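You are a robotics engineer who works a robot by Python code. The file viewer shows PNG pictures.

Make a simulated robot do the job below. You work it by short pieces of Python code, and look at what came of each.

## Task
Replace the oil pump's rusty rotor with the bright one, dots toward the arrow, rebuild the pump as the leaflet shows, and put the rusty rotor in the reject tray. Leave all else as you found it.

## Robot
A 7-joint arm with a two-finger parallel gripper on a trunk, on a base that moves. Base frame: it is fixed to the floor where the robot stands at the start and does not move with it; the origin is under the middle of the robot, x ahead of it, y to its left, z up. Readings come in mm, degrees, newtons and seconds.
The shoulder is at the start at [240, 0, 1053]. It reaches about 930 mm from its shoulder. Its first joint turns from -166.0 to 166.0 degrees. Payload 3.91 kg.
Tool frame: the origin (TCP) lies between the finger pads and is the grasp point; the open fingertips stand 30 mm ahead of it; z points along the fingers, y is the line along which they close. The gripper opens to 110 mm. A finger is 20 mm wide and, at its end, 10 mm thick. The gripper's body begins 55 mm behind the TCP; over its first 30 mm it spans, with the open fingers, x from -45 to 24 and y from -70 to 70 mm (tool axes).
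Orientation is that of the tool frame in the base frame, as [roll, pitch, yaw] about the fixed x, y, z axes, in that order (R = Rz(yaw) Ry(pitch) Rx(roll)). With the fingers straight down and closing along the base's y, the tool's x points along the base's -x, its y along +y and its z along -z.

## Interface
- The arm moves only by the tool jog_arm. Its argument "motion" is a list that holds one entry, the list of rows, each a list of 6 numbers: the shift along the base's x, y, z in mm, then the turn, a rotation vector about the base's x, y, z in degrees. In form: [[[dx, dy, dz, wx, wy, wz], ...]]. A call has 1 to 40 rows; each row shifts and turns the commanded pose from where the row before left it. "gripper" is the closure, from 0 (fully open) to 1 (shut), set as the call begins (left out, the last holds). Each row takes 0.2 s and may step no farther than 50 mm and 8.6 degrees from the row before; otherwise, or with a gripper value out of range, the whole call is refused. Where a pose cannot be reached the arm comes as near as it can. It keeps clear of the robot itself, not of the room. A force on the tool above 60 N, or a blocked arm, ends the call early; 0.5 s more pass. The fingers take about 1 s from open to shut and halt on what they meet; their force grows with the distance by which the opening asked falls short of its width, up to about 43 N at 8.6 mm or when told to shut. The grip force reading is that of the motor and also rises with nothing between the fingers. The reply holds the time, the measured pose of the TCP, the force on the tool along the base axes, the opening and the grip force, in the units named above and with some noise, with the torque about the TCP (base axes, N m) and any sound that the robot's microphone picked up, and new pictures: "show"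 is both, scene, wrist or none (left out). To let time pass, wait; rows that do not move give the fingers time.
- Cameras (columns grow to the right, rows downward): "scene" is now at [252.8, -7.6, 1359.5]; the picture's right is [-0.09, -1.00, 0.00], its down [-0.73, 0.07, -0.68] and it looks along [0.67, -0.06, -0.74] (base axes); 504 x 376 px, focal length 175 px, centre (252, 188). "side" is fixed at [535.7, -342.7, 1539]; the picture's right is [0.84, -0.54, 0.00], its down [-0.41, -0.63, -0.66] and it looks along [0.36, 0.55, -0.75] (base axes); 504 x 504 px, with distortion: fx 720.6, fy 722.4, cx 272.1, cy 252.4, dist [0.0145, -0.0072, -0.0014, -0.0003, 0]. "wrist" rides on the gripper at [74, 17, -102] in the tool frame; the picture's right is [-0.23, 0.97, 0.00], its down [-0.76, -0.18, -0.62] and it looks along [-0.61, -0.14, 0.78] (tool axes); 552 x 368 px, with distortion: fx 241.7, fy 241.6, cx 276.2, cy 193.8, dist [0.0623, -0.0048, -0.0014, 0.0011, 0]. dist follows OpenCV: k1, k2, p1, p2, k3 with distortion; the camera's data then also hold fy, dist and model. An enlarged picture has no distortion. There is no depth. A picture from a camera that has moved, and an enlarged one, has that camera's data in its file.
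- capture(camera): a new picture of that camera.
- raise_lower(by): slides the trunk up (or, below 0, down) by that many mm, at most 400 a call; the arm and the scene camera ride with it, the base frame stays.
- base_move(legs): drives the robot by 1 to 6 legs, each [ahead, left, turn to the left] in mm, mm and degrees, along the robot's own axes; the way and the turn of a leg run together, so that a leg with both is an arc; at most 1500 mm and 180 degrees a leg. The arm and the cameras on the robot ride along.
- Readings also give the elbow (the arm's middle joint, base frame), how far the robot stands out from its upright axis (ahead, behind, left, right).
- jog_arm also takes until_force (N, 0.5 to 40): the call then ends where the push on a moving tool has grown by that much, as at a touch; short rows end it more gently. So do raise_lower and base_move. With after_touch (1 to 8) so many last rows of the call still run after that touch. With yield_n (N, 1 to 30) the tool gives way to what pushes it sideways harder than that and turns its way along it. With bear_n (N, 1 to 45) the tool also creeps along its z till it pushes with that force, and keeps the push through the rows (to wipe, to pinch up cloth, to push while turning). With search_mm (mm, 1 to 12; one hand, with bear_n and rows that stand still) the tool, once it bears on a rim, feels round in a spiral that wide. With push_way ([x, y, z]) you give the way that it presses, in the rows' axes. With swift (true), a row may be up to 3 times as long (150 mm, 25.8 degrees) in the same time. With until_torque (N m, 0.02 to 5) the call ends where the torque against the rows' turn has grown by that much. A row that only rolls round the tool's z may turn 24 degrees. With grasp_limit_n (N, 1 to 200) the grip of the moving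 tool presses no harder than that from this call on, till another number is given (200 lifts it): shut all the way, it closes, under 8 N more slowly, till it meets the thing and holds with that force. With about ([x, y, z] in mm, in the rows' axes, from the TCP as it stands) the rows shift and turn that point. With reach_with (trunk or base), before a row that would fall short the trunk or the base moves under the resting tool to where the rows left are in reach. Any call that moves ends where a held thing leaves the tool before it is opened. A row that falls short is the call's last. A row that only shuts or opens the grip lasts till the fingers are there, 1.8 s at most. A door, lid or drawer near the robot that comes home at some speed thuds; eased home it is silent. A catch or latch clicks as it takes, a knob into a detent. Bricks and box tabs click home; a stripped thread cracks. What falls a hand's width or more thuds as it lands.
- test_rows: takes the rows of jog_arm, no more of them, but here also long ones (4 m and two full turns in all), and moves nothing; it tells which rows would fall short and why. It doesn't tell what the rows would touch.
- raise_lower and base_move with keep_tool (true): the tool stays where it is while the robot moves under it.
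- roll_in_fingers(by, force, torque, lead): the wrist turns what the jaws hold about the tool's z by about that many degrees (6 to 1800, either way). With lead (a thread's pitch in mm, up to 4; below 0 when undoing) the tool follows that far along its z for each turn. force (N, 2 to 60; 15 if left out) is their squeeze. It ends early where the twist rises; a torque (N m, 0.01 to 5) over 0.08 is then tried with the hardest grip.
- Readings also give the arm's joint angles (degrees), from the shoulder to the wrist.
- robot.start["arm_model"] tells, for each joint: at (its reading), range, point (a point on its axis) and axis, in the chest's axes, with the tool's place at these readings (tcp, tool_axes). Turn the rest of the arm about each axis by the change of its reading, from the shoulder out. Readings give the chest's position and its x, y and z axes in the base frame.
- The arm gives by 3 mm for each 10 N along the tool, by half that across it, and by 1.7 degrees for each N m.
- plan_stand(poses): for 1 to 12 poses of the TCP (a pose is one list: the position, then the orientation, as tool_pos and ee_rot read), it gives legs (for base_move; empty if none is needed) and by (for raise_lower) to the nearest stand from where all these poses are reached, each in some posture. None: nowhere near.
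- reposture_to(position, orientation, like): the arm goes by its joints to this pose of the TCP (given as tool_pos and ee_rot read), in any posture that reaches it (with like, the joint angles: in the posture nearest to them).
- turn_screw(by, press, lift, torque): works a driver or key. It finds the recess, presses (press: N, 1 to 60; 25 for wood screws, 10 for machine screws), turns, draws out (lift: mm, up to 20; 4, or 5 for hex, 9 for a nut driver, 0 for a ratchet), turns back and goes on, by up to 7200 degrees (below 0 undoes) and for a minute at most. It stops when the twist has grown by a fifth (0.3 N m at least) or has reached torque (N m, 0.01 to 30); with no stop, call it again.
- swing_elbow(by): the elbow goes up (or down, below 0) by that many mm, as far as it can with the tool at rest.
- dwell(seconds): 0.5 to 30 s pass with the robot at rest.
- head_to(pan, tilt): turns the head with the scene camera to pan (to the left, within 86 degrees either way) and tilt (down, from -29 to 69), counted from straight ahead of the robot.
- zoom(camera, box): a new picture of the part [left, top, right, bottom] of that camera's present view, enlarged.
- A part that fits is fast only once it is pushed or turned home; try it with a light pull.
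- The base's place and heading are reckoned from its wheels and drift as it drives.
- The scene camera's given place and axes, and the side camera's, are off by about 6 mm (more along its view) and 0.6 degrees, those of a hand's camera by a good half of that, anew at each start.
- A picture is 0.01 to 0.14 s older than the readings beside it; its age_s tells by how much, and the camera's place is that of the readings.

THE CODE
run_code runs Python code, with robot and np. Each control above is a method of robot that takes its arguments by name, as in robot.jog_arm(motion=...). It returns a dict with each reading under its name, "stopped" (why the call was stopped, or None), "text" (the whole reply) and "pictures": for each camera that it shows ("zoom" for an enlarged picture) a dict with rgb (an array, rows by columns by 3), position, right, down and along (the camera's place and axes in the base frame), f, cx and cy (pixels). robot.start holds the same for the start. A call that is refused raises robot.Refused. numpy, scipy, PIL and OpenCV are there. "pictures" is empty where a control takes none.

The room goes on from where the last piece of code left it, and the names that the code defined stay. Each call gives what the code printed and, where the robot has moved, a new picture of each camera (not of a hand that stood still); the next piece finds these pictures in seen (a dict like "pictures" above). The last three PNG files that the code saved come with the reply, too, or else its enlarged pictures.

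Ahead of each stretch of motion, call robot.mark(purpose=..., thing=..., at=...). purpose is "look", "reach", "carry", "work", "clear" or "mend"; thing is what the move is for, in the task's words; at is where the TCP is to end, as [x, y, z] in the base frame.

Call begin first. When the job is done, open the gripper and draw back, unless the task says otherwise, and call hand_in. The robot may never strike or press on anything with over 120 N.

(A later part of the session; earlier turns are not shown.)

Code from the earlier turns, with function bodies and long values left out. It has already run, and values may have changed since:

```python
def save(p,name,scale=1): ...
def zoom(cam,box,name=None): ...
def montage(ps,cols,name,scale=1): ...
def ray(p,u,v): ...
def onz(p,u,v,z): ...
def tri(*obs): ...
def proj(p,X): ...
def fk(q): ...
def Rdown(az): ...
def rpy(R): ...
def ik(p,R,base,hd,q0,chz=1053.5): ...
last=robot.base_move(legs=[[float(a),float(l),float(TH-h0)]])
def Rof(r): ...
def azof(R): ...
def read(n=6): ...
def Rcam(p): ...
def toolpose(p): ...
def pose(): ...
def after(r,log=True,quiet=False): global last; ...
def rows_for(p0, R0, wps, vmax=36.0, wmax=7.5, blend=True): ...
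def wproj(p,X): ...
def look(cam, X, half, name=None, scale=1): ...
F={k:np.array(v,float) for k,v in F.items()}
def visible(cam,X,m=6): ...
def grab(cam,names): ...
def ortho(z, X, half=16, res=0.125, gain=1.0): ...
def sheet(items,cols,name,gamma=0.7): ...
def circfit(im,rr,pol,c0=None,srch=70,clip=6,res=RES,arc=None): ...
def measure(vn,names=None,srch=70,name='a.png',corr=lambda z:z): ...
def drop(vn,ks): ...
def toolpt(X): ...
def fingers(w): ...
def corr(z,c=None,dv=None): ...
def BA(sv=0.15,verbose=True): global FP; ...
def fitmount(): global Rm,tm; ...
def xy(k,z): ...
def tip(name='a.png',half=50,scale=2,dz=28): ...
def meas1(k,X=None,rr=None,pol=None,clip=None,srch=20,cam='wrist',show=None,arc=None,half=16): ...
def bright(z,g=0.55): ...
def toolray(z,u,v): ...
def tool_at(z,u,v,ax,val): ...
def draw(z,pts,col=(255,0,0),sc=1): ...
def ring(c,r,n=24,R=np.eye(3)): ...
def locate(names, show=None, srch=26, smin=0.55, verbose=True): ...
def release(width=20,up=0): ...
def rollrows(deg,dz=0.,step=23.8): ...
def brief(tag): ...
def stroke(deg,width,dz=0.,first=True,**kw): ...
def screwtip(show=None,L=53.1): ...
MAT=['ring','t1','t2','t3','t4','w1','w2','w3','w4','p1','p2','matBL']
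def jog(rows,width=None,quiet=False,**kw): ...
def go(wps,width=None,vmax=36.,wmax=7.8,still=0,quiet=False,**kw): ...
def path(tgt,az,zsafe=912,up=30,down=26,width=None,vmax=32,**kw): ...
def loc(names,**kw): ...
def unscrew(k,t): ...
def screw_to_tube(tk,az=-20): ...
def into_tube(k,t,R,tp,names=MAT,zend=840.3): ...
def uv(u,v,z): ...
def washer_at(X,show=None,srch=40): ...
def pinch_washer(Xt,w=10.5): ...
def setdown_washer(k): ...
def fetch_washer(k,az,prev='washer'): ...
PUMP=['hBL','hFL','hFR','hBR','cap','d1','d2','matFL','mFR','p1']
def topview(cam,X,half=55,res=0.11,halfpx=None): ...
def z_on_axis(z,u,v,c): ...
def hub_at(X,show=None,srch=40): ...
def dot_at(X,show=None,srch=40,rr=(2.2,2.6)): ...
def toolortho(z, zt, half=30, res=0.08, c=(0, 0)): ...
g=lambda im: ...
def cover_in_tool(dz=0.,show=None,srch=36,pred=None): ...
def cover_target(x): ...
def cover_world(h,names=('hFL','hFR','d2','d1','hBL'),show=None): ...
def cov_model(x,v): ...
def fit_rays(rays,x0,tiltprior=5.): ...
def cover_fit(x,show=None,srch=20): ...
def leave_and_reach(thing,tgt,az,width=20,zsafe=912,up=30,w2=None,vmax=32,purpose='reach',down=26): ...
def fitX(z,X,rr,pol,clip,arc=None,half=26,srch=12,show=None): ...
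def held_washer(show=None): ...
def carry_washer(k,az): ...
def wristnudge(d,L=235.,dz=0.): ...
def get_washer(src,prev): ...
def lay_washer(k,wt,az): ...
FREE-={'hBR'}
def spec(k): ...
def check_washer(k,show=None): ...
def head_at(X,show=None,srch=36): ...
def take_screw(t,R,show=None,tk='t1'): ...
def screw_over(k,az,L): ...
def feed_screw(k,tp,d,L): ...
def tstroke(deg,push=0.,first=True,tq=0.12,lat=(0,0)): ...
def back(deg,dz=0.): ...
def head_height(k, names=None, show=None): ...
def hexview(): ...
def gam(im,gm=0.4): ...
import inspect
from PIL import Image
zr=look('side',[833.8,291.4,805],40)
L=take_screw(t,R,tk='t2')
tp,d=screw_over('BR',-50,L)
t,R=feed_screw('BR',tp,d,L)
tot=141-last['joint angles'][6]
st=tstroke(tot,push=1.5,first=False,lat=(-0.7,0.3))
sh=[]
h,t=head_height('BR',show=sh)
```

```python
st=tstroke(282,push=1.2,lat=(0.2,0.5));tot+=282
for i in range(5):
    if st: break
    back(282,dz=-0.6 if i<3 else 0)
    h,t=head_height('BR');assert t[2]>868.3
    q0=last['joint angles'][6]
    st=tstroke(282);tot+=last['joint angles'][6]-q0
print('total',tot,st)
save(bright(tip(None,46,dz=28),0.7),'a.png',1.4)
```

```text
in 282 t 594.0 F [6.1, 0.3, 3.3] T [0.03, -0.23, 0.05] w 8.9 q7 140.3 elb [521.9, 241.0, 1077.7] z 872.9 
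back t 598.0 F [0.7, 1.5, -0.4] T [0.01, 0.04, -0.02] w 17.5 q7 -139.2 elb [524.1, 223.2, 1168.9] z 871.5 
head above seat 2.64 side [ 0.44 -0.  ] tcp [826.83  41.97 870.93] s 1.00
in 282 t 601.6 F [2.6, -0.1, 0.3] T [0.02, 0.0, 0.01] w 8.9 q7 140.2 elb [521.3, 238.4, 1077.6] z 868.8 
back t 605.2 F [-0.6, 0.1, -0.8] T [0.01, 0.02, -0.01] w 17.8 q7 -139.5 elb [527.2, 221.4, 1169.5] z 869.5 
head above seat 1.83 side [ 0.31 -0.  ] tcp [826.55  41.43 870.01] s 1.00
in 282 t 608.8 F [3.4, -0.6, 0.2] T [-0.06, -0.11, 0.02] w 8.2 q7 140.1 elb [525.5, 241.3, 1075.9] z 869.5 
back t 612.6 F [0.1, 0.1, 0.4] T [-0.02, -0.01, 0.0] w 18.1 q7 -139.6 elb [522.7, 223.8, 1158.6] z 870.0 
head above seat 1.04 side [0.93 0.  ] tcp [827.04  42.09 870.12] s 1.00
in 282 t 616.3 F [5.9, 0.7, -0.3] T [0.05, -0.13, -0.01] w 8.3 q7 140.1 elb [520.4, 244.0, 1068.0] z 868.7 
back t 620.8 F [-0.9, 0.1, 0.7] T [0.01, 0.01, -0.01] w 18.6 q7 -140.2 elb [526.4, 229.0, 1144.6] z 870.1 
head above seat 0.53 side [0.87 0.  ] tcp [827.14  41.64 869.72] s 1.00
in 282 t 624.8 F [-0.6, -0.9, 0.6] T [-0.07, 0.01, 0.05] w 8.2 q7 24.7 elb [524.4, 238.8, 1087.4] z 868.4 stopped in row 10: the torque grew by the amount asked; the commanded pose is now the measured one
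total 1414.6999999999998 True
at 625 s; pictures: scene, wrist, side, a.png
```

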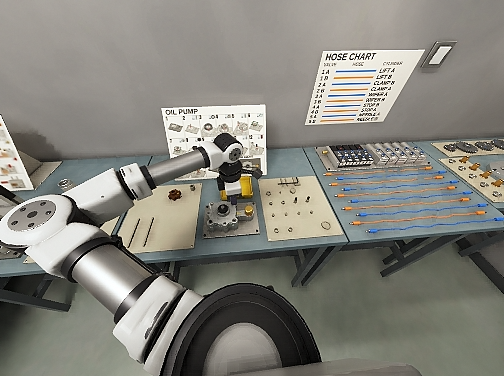

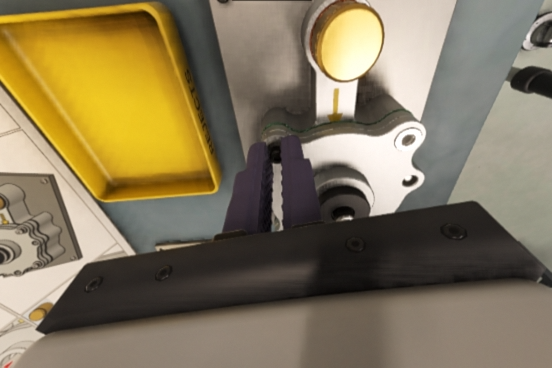

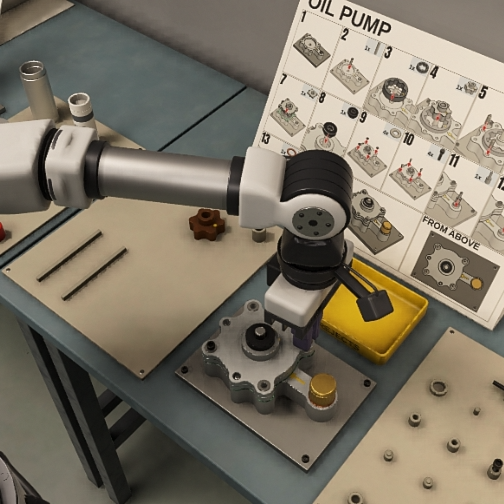

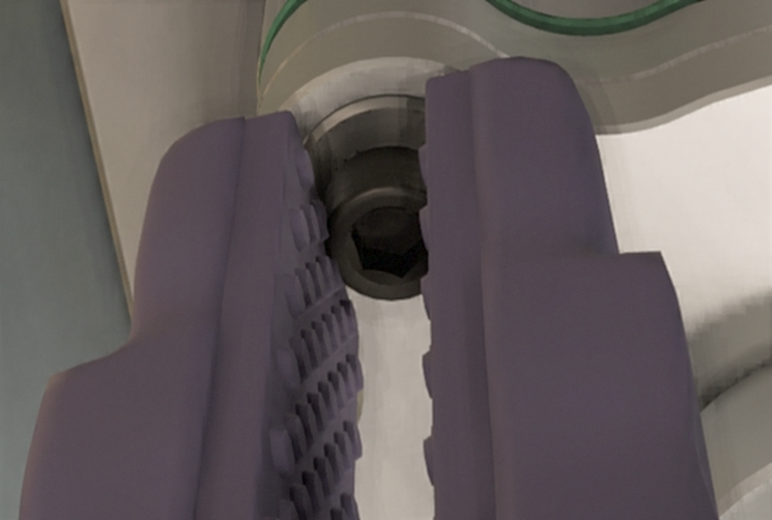

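```python
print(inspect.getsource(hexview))
hv0=look('wrist',toolpt([0,0,27]),30)
jog([[0,0,0,0,0,-6]]*10,until_torque=0.3,quiet=True);brief('snug');print(last['text'][-400:])
hv1=look('wrist',toolpt([0,0,27]),30)
Image.fromarray(np.hstack([bright(hv0['rgb'],0.5),bright(hv1['rgb'],0.5)])).save('a.png')
```

```text
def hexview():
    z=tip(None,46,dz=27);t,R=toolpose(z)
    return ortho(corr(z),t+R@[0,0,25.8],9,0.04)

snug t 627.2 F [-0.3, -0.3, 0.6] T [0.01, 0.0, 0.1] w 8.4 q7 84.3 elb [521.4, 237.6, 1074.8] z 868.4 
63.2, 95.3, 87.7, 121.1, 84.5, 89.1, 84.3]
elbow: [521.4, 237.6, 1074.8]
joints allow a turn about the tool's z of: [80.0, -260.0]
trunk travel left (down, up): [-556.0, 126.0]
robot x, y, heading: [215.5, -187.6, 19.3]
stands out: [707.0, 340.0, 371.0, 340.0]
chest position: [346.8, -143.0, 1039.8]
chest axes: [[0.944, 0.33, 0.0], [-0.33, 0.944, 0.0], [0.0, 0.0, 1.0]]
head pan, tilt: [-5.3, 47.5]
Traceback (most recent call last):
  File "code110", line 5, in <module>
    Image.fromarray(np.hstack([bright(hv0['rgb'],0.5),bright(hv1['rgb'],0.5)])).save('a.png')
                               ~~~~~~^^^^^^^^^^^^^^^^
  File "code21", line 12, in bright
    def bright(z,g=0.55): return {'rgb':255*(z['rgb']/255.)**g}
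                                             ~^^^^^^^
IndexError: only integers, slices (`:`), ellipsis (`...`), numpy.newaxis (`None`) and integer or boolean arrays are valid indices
at 627 s; pictures: scene, wrist, side, 2226_zoom.png, 2232_zoom.png
```

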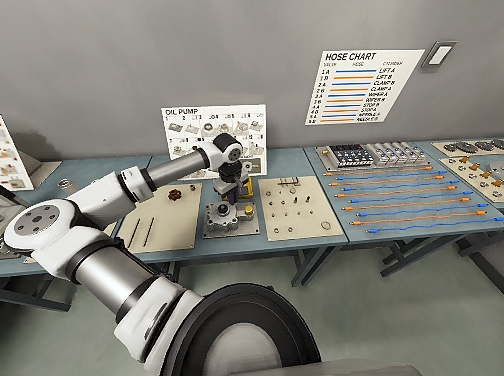

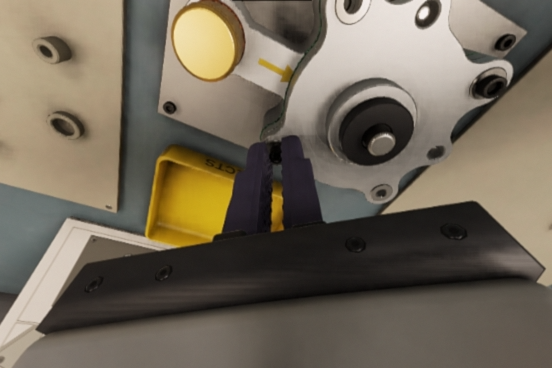

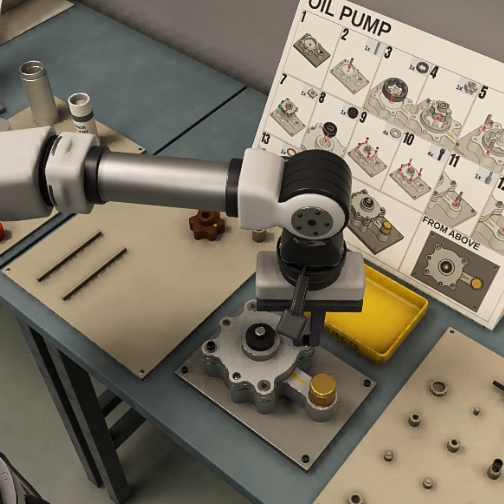

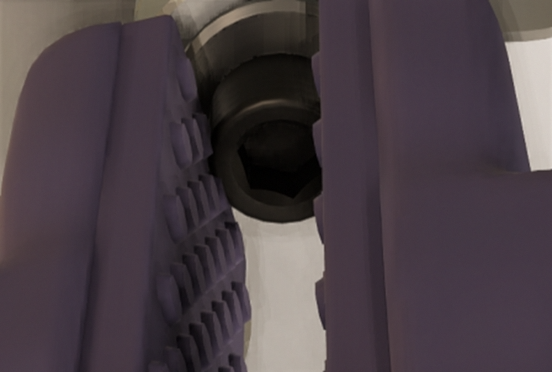

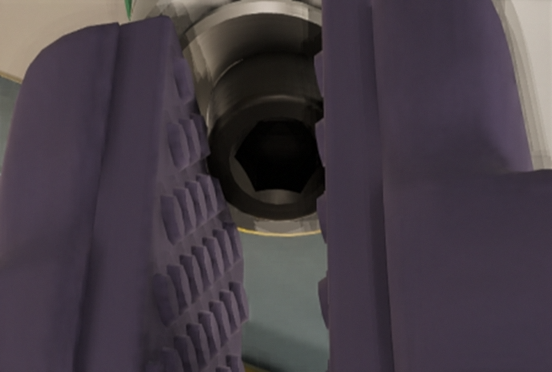

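```python
FREE.discard('wBR');FREE.add('t2')
leave_and_reach(('cover screw','cover screw'),xy('t3',841.5),-20,width=24,zsafe=910,up=24,down=30)
sh=[];t,R=loc(MAT,show=sh)
save(bright(tip(None,46,dz=28),0.7),'a.png',1.4)
print(last['joint angles'])
z=look('side',[780,64,840],75);Image.fromarray(z['rgb']).resize((1008,1008),Image.LANCZOS).save('b.png')
z=robot.zoom(camera='side',box=[370,100,470,200])['pictures']['zoom'];Image.fromarray(z['rgb']).resize((800,800),Image.LANCZOS).save('c.png')
```

```text
t 631.8 pos [ 922.96 -183.08  841.04] az -19.9 z [ 0.  0. -1.] F [-0.9, 0.3, -0.3] T [-0.05, -0.02, -0.02] w 23.3 g 0.0 q7 -41.2 stop: None
   > joints allow a turn about the tool's z of: [210.0, -140.0]
locate [ 922.58 -183.26  841.24] d [-0.38 -0.18  0.2 ] [0.03 0.01 0.08] {'ring': 0.07, 'w2': 0.05, 'w3': 0.22, 'w4': 0.21, 'matBL': 0.02}
   cmd-true [1.28 0.29 0.26] [-0.04  0.11 -0.14]
[-24.4, 101.7, 99.4, 106.7, 81.3, 77.8, -41.2]
at 632 s; pictures: scene, wrist, side, a.png, b.png, c.png
```

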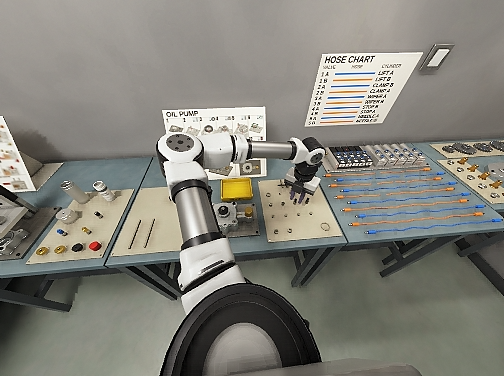

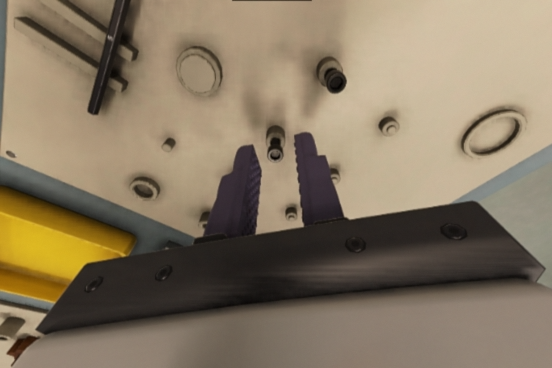

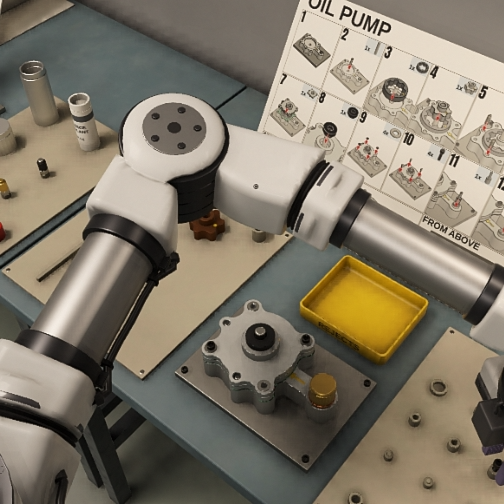

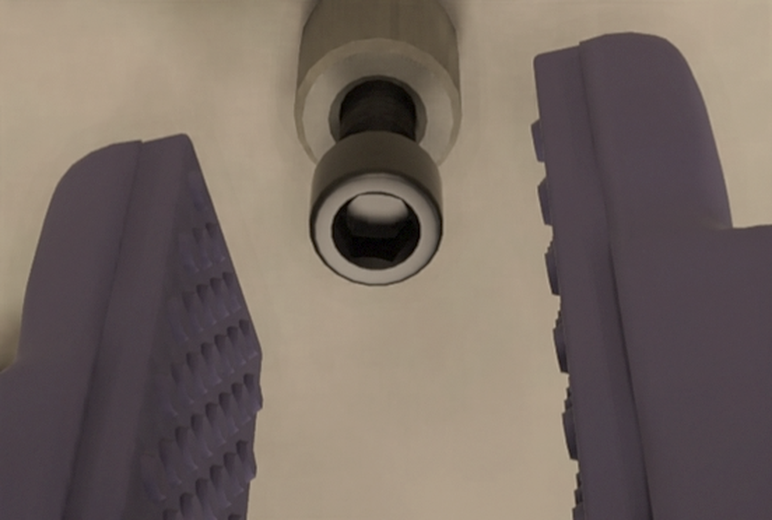

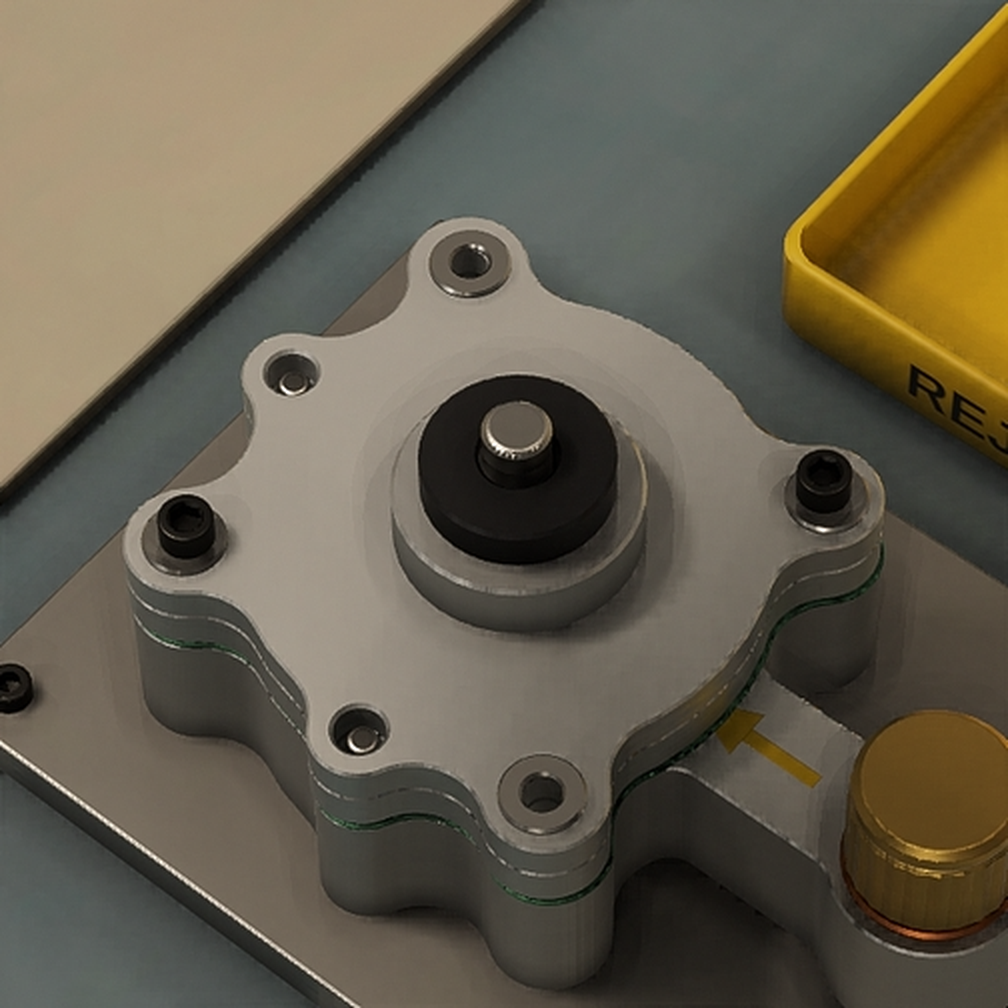

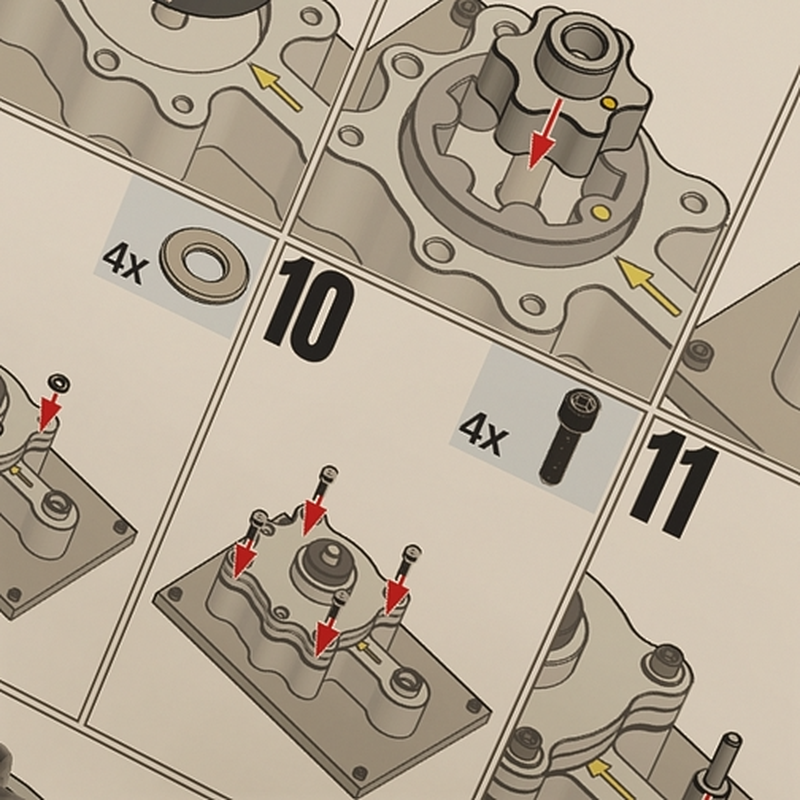

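```python
for k in ('sFL','sBR'):
    FREE.add(k);PUMP.append(k);print(k,spec(k))
L=take_screw(t,R,tk='t3')
tp,d=screw_over('BL',-25,L)
print(last['joint angles'])
```

```text
sFL ((4.7, 5.0), 1, 6)
sBR ((4.7, 5.0), 1, 6)
head [ 0.41 -0.98 27.74] 0.9993182238567686
grip t 633.3 F [-0.7, 0.2, 0.0] T [0.01, -0.03, 0.0] w 8.2 q7 -40.9 elb [723.0, 110.8, 1117.8] z 839.7 
locate [ 923.83 -181.98  840.28] d [-0.16  0.34  0.59] [ 0.06 -0.    0.16] {'ring': 0.04, 't1': 0.02, 'w3': 0.16, 'w4': 0.24, 'matBL': 0.04}
   cmd-true [-0.64 -0.62 -0.48] [-0.09  0.09 -0.1 ]
tip length 54.08193149394128
tip [ 2.    1.3  53.58] 0.880604474921525
t 638.1 pos [799.43 118.08 898.64] az -25.0 z [-0.  0. -1.] F [0.1, 0.6, 1.3] T [0.01, 0.0, -0.01] w 8.2 g 42.4 q7 -0.8 stop: None
   > joints allow a turn about the tool's z of: [170.0, -170.0]
locate [799.35 117.9  898.22] d [-0.08 -0.18 -0.42] [ 0.06 -0.07  0.17] {'d1': 0.18, 'd2': 0.06, 'mFR': 0.07, 'wFR': 0.26, 'sFL': 0.18}
   cmd-true [0.12 1.33 0.5 ] [-0.23 -0.16 -0.16]
tip [-0.07  1.03 53.58] 0.9346178965536507 to washer [ 2.03  0.   -6.5 ] tool z [-0.  0. -1.]
[-73.4, 102.1, 88.6, 118.6, 78.7, 85.7, -0.8]
at 638 s; pictures: scene, wrist, side, b.png, a.png
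```

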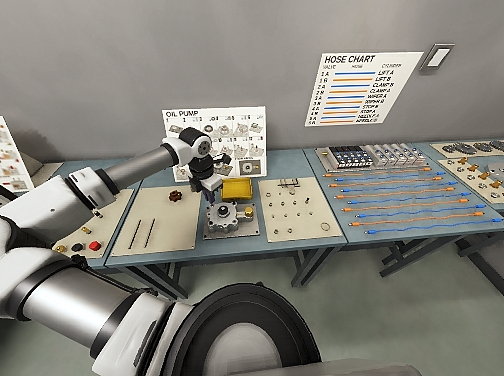

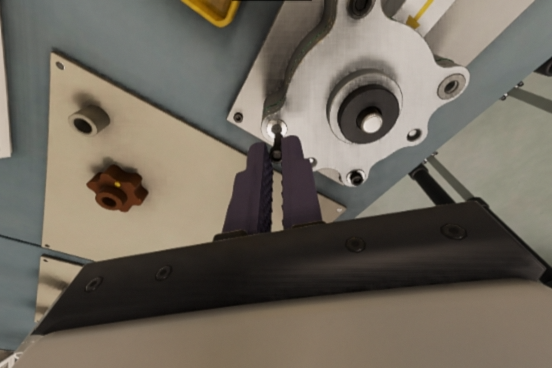

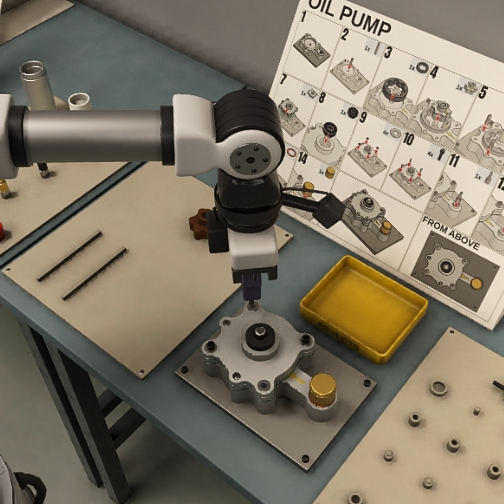

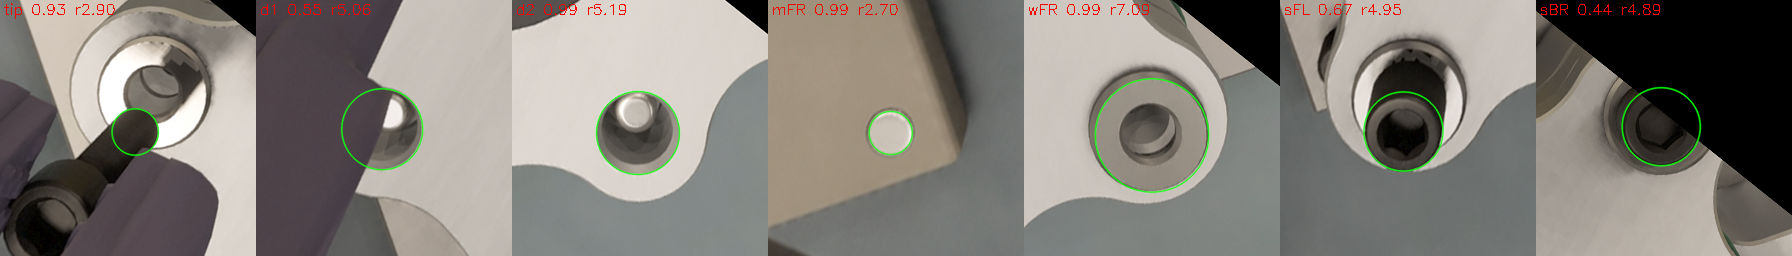

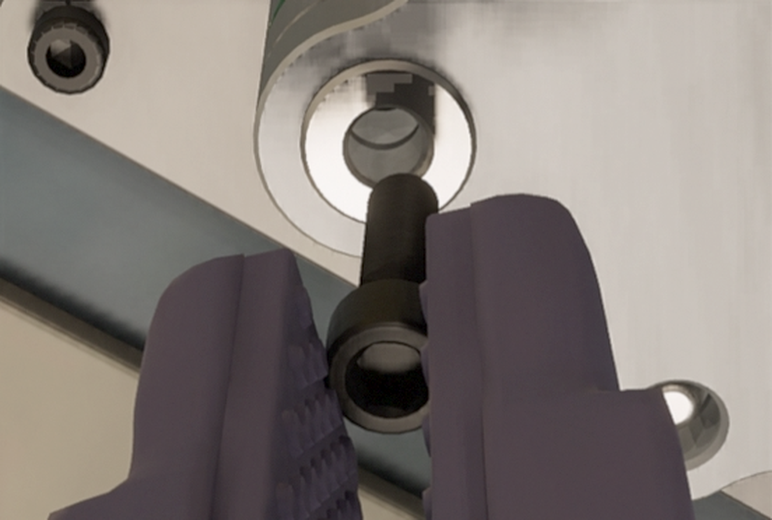

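```python
t,R=feed_screw('BL',tp,d,L)
print(last['joint angles'])
```

```text
locate [801.55 118.51 893.53] d [ 0.32 -0.37  0.07] [ 0.1  -0.02  0.12] {'d1': 0.16, 'd2': 0.07, 'mFR': 0.04, 'wFR': 0.28, 'sFL': 0.16}
   cmd-true [-0.47 -0.62  0.19] [-0.2  -0.18 -0.2 ]
to washer [-0.15 -0.59 -1.81]
feed t 642.1 F [-4.2, -1.8, 0.6] T [0.02, 0.0, 0.03] w 7.9 q7 -1.3 elb [464.9, 242.8, 1112.4] z 873.0 stopped in row 14: the force on the tool changed by as much as was asked; the commanded pose now lies on the row's line, as far along as the tool got
locate [801.25 117.33 873.39] d [0.43 0.31 0.41] [0.06 0.02 0.07] {'d2': 0.09, 'wFR': 0.34, 'sFL': 0.08}
   cmd-true [-0.43 -0.31 -0.41] [-0.06 -0.02 -0.07]
tip z 819.3117211609839 head off [0.22 0.05]
[-72.6, 100.5, 91.6, 118.7, 81.5, 84.0, -1.3]
at 642 s; pictures: scene, wrist, side, a.png
```

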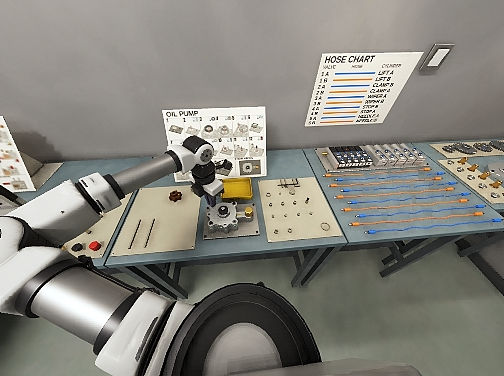

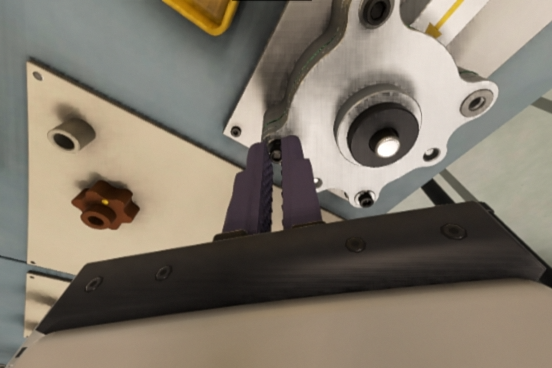

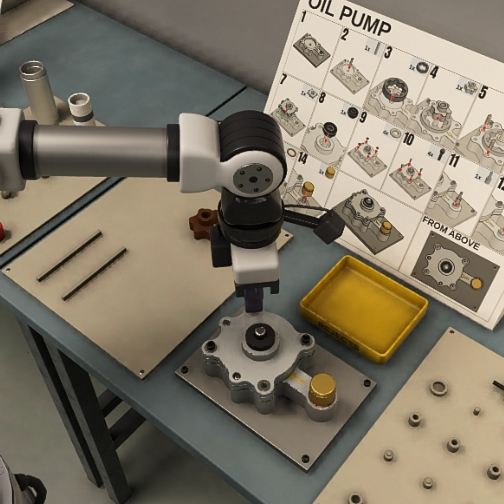

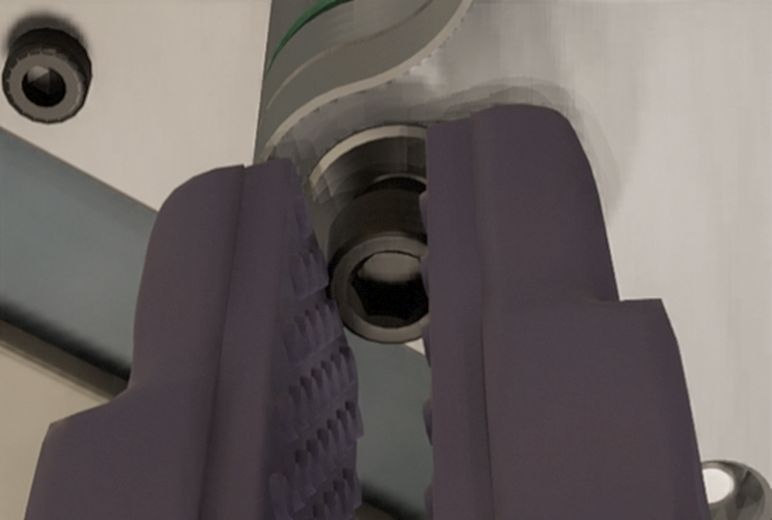

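```python
def run_down(k,lat=(0,0),push=1.3):
    robot.mark(purpose='work',thing='cover screw',at=xy('s'+k,869.5).tolist())
    q0=last['joint angles'][6]
    st=tstroke(141-q0,push=push,first=False,lat=lat);tot=last['joint angles'][6]-q0
    if st: print('early stop',tot);return tot,st
    back(282,dz=-0.4)
    h,t=head_height(k)
    e=np.clip((F['s'+k]-t)[:2]*0.5,-0.6,0.6)
    st=tstroke(282,push=float(np.clip(t[2]-872.0,0.6,1.3)),lat=e);tot+=282
    for i in range(5):
        if st: break
        back(282,dz=-0.6 if t[2]>870.6 else 0)
        h,t=head_height(k);assert t[2]>868.3
        q0=last['joint angles'][6]
        st=tstroke(282);tot+=last['joint angles'][6]-q0
    print('total',tot,st);return tot,st
tot,st=run_down('BL',lat=(-0.6,-0.25))
save(bright(tip(None,46,dz=28),0.7),'a.png',1.4)
```

```text
in 142 t 644.1 F [-1.9, -0.4, 4.7] T [0.0, 0.03, 0.0] w 7.9 q7 140.6 elb [462.2, 249.3, 1082.1] z 872.9 
back t 648.0 F [0.4, -0.2, -0.2] T [-0.02, 0.04, 0.0] w 18.3 q7 -139.5 elb [468.0, 232.7, 1159.8] z 871.0 
head above seat 3.56 side [0.04 0.01] tcp [801.24 117.5  871.1 ] s 1.00
in 282 t 652.3 F [-0.2, -0.6, -2.1] T [-0.01, 0.02, 0.0] w 8.9 q7 140.1 elb [463.2, 250.9, 1074.6] z 870.3 
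back t 656.7 F [-1.0, 0.3, 0.4] T [-0.01, 0.01, 0.02] w 17.6 q7 -140.5 elb [465.3, 237.2, 1142.1] z 871.1 
head above seat 2.50 side [0.09 0.02] tcp [800.38 117.76 870.72] s 1.00
in 282 t 660.7 F [-1.2, -0.2, -2.4] T [-0.02, 0.02, -0.02] w 8.3 q7 140.2 elb [464.2, 249.0, 1077.7] z 868.3 
back t 665.4 F [0.1, -0.4, 0.1] T [-0.02, -0.03, -0.01] w 18.3 q7 -140.6 elb [464.4, 239.9, 1139.7] z 869.7 
head above seat 1.92 side [-0.03 -0.01] tcp [800.3  118.27 869.33] s 1.00
in 282 t 669.2 F [1.0, -3.4, 0.5] T [-0.1, 0.04, 0.02] w 8.4 q7 140.3 elb [464.5, 249.3, 1077.6] z 869.6 
back t 672.8 F [-0.3, 1.1, 0.6] T [-0.01, 0.0, -0.02] w 18.3 q7 -141.6 elb [464.2, 250.0, 1115.7] z 868.8 
head above seat 0.85 side [0.02 0.  ] tcp [800.72 118.65 869.69] s 1.00
in 282 t 676.4 F [-3.4, -2.0, 0.6] T [-0.1, 0.09, 0.01] w 8.6 q7 140.2 elb [461.6, 249.2, 1088.4] z 869.3 
back t 680.2 F [-0.3, -0.9, -0.4] T [-0.01, 0.02, 0.01] w 17.4 q7 -141.6 elb [464.4, 249.0, 1113.3] z 869.3 
head above seat 0.20 side [-0.02 -0.  ] tcp [800.41 118.5  869.69] s 1.00
in 282 t 684.4 F [1.0, 0.4, -0.1] T [-0.05, -0.07, -0.04] w 8.1 q7 64.1 elb [464.3, 249.5, 1089.0] z 870.5 stopped in row 11: the torque grew by the amount asked; the commanded pose is now the measured one
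total 1472.9999999999998 True
at 684 s; pictures: scene, wrist, side, a.png
```

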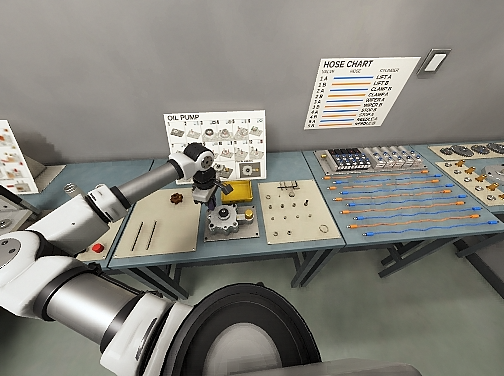

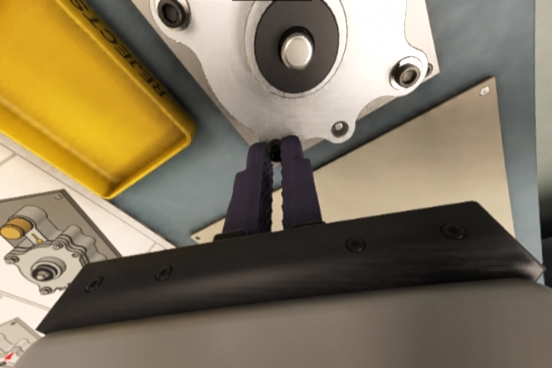

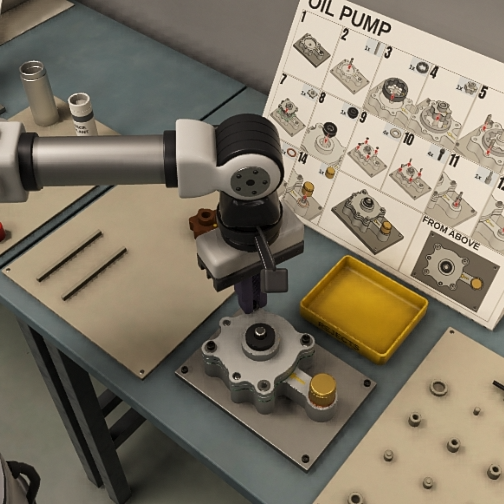

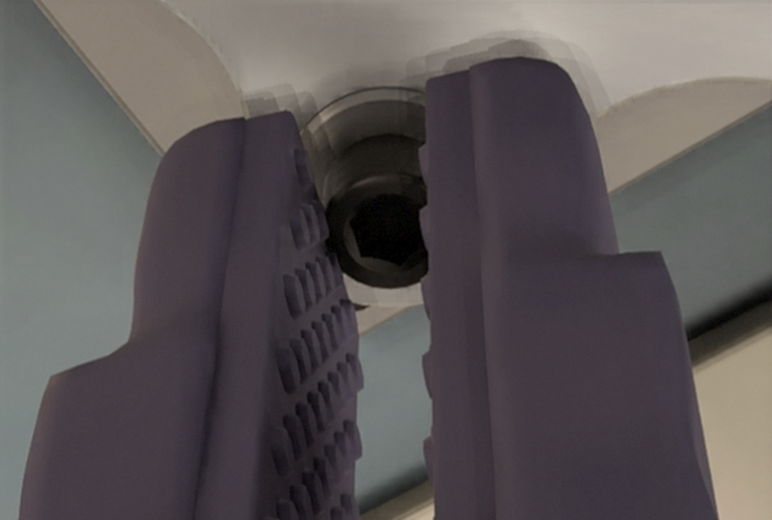

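```python
hv0=look('wrist',toolpt([0,0,27]),30)
jog([[0,0,0,0,0,-6]]*10,until_torque=0.3,quiet=True);brief('snug')
hv1=look('wrist',toolpt([0,0,27]),30)
Image.fromarray(np.hstack([bright(hv0,0.5)['rgb'],bright(hv1,0.5)['rgb']]).astype(np.uint8)).save('c.png')
if last['torque'][2]>0.06:
    FREE.discard('wBL');FREE.add('t3');FREE.add('sBL');PUMP.append('sBL')
    leave_and_reach(('cover screw','cover screw'),xy('t4',841.3),-25,width=24,zsafe=915,up=30,down=30)
    sh=[];t,R=loc(MAT,show=sh)
    save(bright(tip(None,46,dz=28),0.7),'a.png',1.4)
    print(last['joint angles'])
    z=look('side',[780,64,840],75);Image.fromarray(z['rgb']).resize((1008,1008),Image.LANCZOS).save('b.png')
```

```text
snug t 687.6 F [0.2, -0.8, 0.2] T [0.07, 0.01, 0.09] w 8.5 q7 123.9 elb [466.7, 249.5, 1087.0] z 868.9 
t 692.8 pos [ 938.93 -231.7   841.5 ] az -25.1 z [ 0.  0. -1.] F [0.6, 0.3, 0.1] T [-0.01, 0.0, 0.0] w 23.7 g 0.1 q7 -38.0 stop: None
   > joints allow a turn about the tool's z of: [210.0, -140.0]
locate [ 939.68 -229.96  841.  ] d [ 0.75  1.74 -0.5 ] [ 0.09 -0.05  0.07] {'ring': 0.11, 'w3': 0.34, 'w4': 0.25, 'matBL': 0.07}
   cmd-true [0.62 0.07 0.3 ] [-0.14  0.15  0.07]
[-16.1, 102.4, 102.7, 101.0, 80.0, 75.5, -38.0]
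at 693 s; pictures: scene, wrist, side, c.png, a.png, b.png
```

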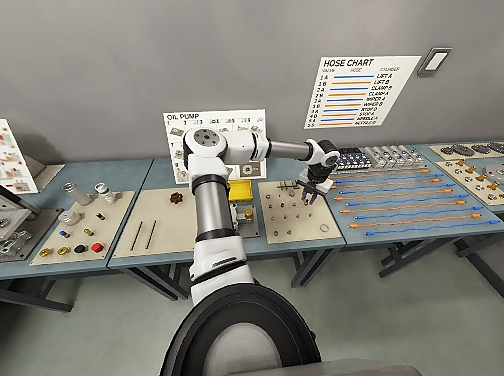

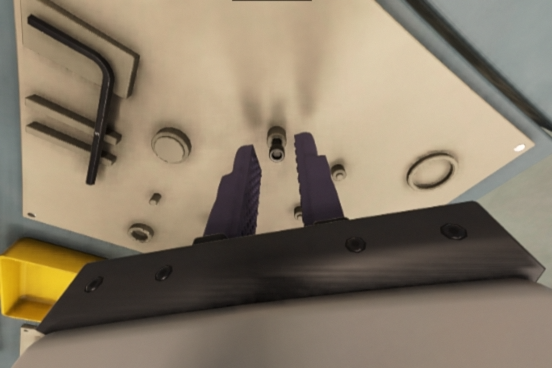

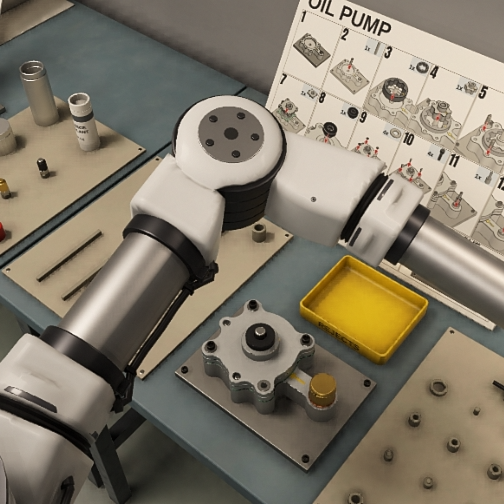

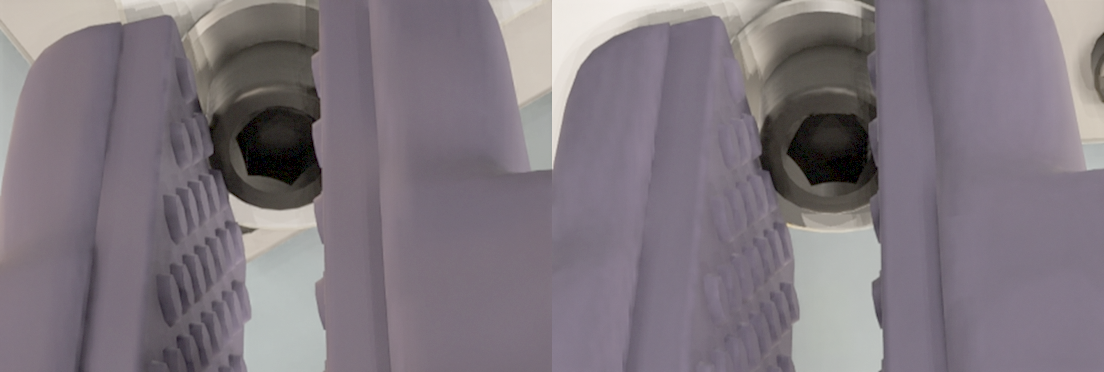

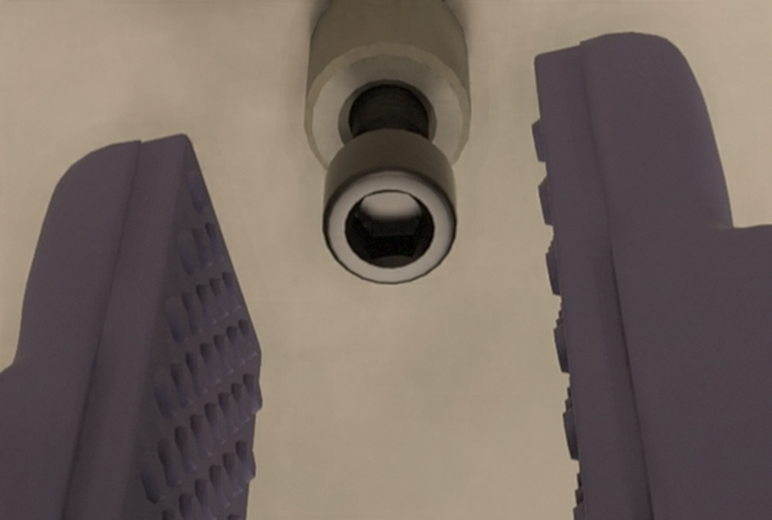

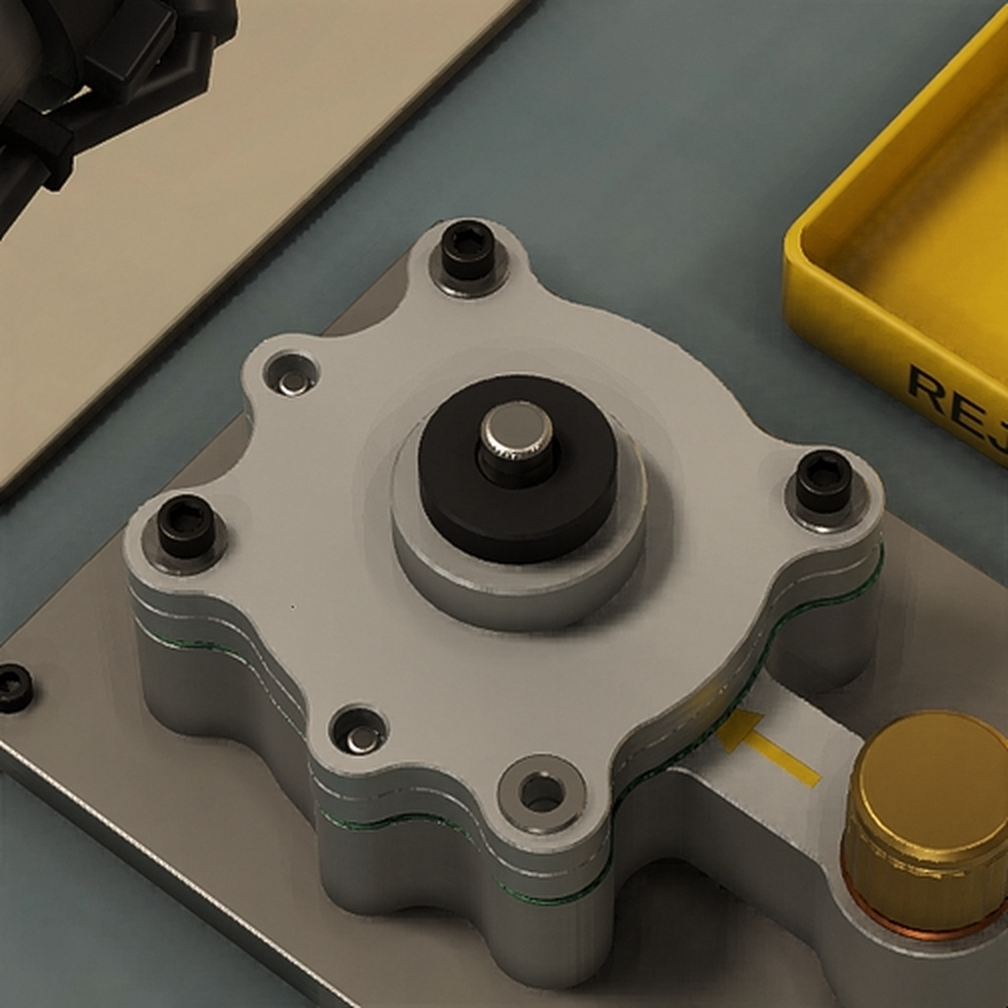

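```python
L=take_screw(t,R,tk='t4')
tp,d=screw_over('FR',-48,L)
print(last['joint angles'])
```

```text
head [ 0.43  0.09 27.5 ] 0.9992804085065808
grip t 694.2 F [-0.2, 0.0, -0.5] T [0.03, 0.01, 0.01] w 8.7 q7 -37.9 elb [752.1, 67.7, 1129.2] z 839.0 
locate [ 940.35 -230.1   839.7 ] d [-1.38 -0.1   0.7 ] [ 0.09 -0.05  0.13] {'ring': 0.18, 't2': 0.11, 'w4': 0.07, 'matBL': 0.08}
   cmd-true [-0.37 -0.08  0.1 ] [-0.15  0.07  0.07]
tip length 53.500267075374495
tip [ 3.36  0.77 53.01] 0.8594810812457692
t 698.8 pos [752.48  20.82 896.27] az -47.8 z [ 0. -0. -1.] F [0.6, 0.3, -0.5] T [-0.01, 0.02, 0.0] w 8.7 g 42.8 q7 4.9 stop: None
   > joints allow a turn about the tool's z of: [170.0, -140.0]
locate [752.43  20.29 896.97] d [-0.05 -0.53  0.7 ] [0.02 0.05 0.  ] {'cap': 0.08, 'd1': 0.15, 'sBR': 0.08, 'sBL': 0.09}
   cmd-true [ 0.86 -0.29  1.16] [ 0.03  0.   -0.18]
tip [-0.03  0.31 53.  ] 0.9363689881016636 to washer [ 2.79 -3.09 -5.84] tool z [ 0. -0. -1.]
[-72.6, 104.1, 86.5, 135.1, 77.5, 82.4, 4.9]
at 699 s; pictures: scene, wrist, side, b.png, a.png
```

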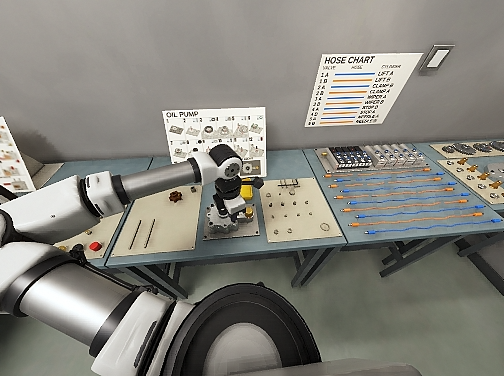

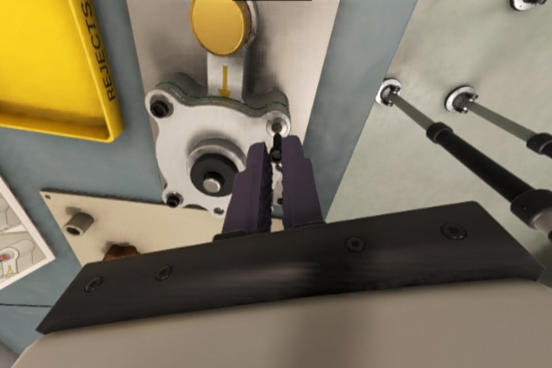

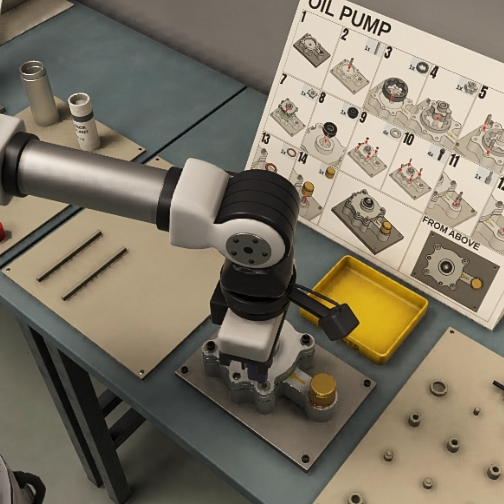

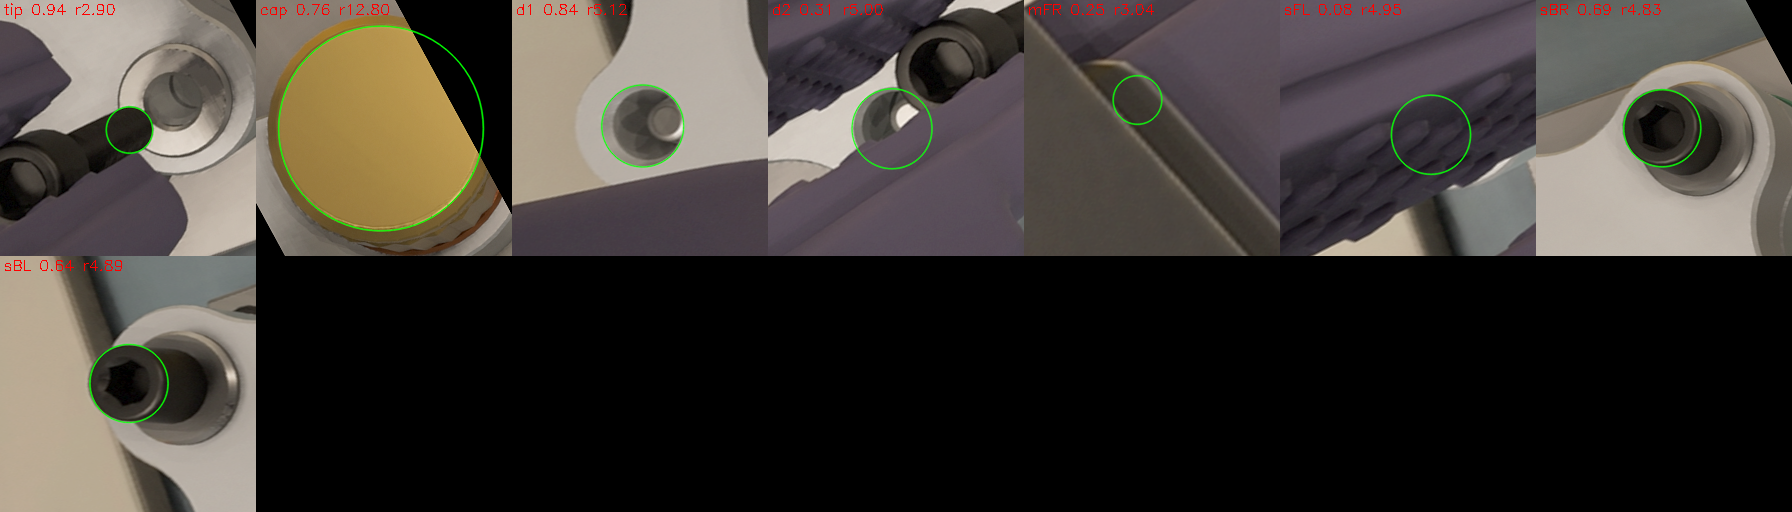

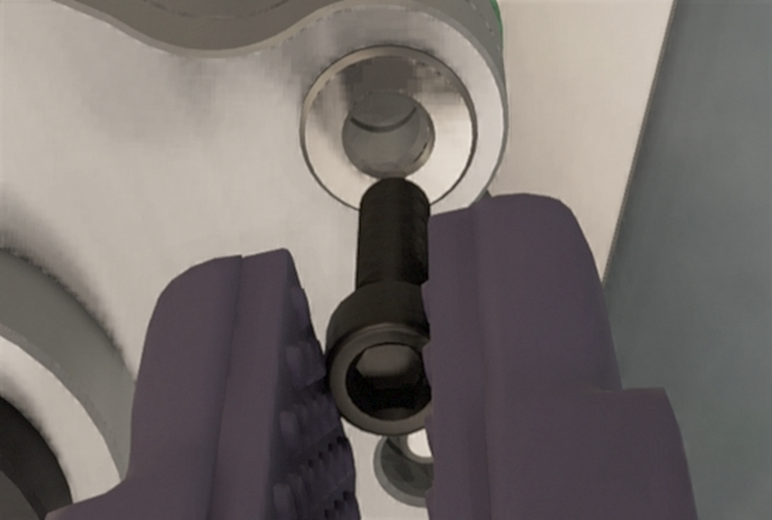

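```python
d2=d.copy();d2[:2]/=0.9
t,R=feed_screw('FR',tp,d2,L)
print(last['joint angles'])
```

```text
locate [755.71  16.77 893.65] d [ 0.47 -0.01  0.09] [ 0.02  0.04 -0.08] {'cap': 0.04, 'd1': 0.11, 'sBR': 0.06, 'sBL': 0.11}
   cmd-true [-0.65  0.61 -0.52] [ 0.01  0.07 -0.22]
to washer [-0.56  0.42 -2.52]
feed t 702.8 F [-1.3, 4.0, 0.4] T [0.11, -0.02, 0.02] w 8.7 q7 3.3 elb [477.0, 241.5, 1130.3] z 872.7 stopped in row 14: the force on the tool changed by as much as was asked; the commanded pose now lies on the row's line, as far along as the tool got
locate [755.8   16.9  872.91] d [1.82 0.09 0.18] [ 0.02 -0.   -0.02] {'cap': 0.05, 'sBR': 0.08, 'sBL': 0.03}
   cmd-true [-1.82 -0.09 -0.18] [-0.02  0.    0.02]
tip z 819.4126374612514 head off [ 0.13 -0.07]
[-70.8, 102.9, 90.5, 135.2, 81.3, 80.6, 3.3]
at 703 s; pictures: scene, wrist, side, a.png
```

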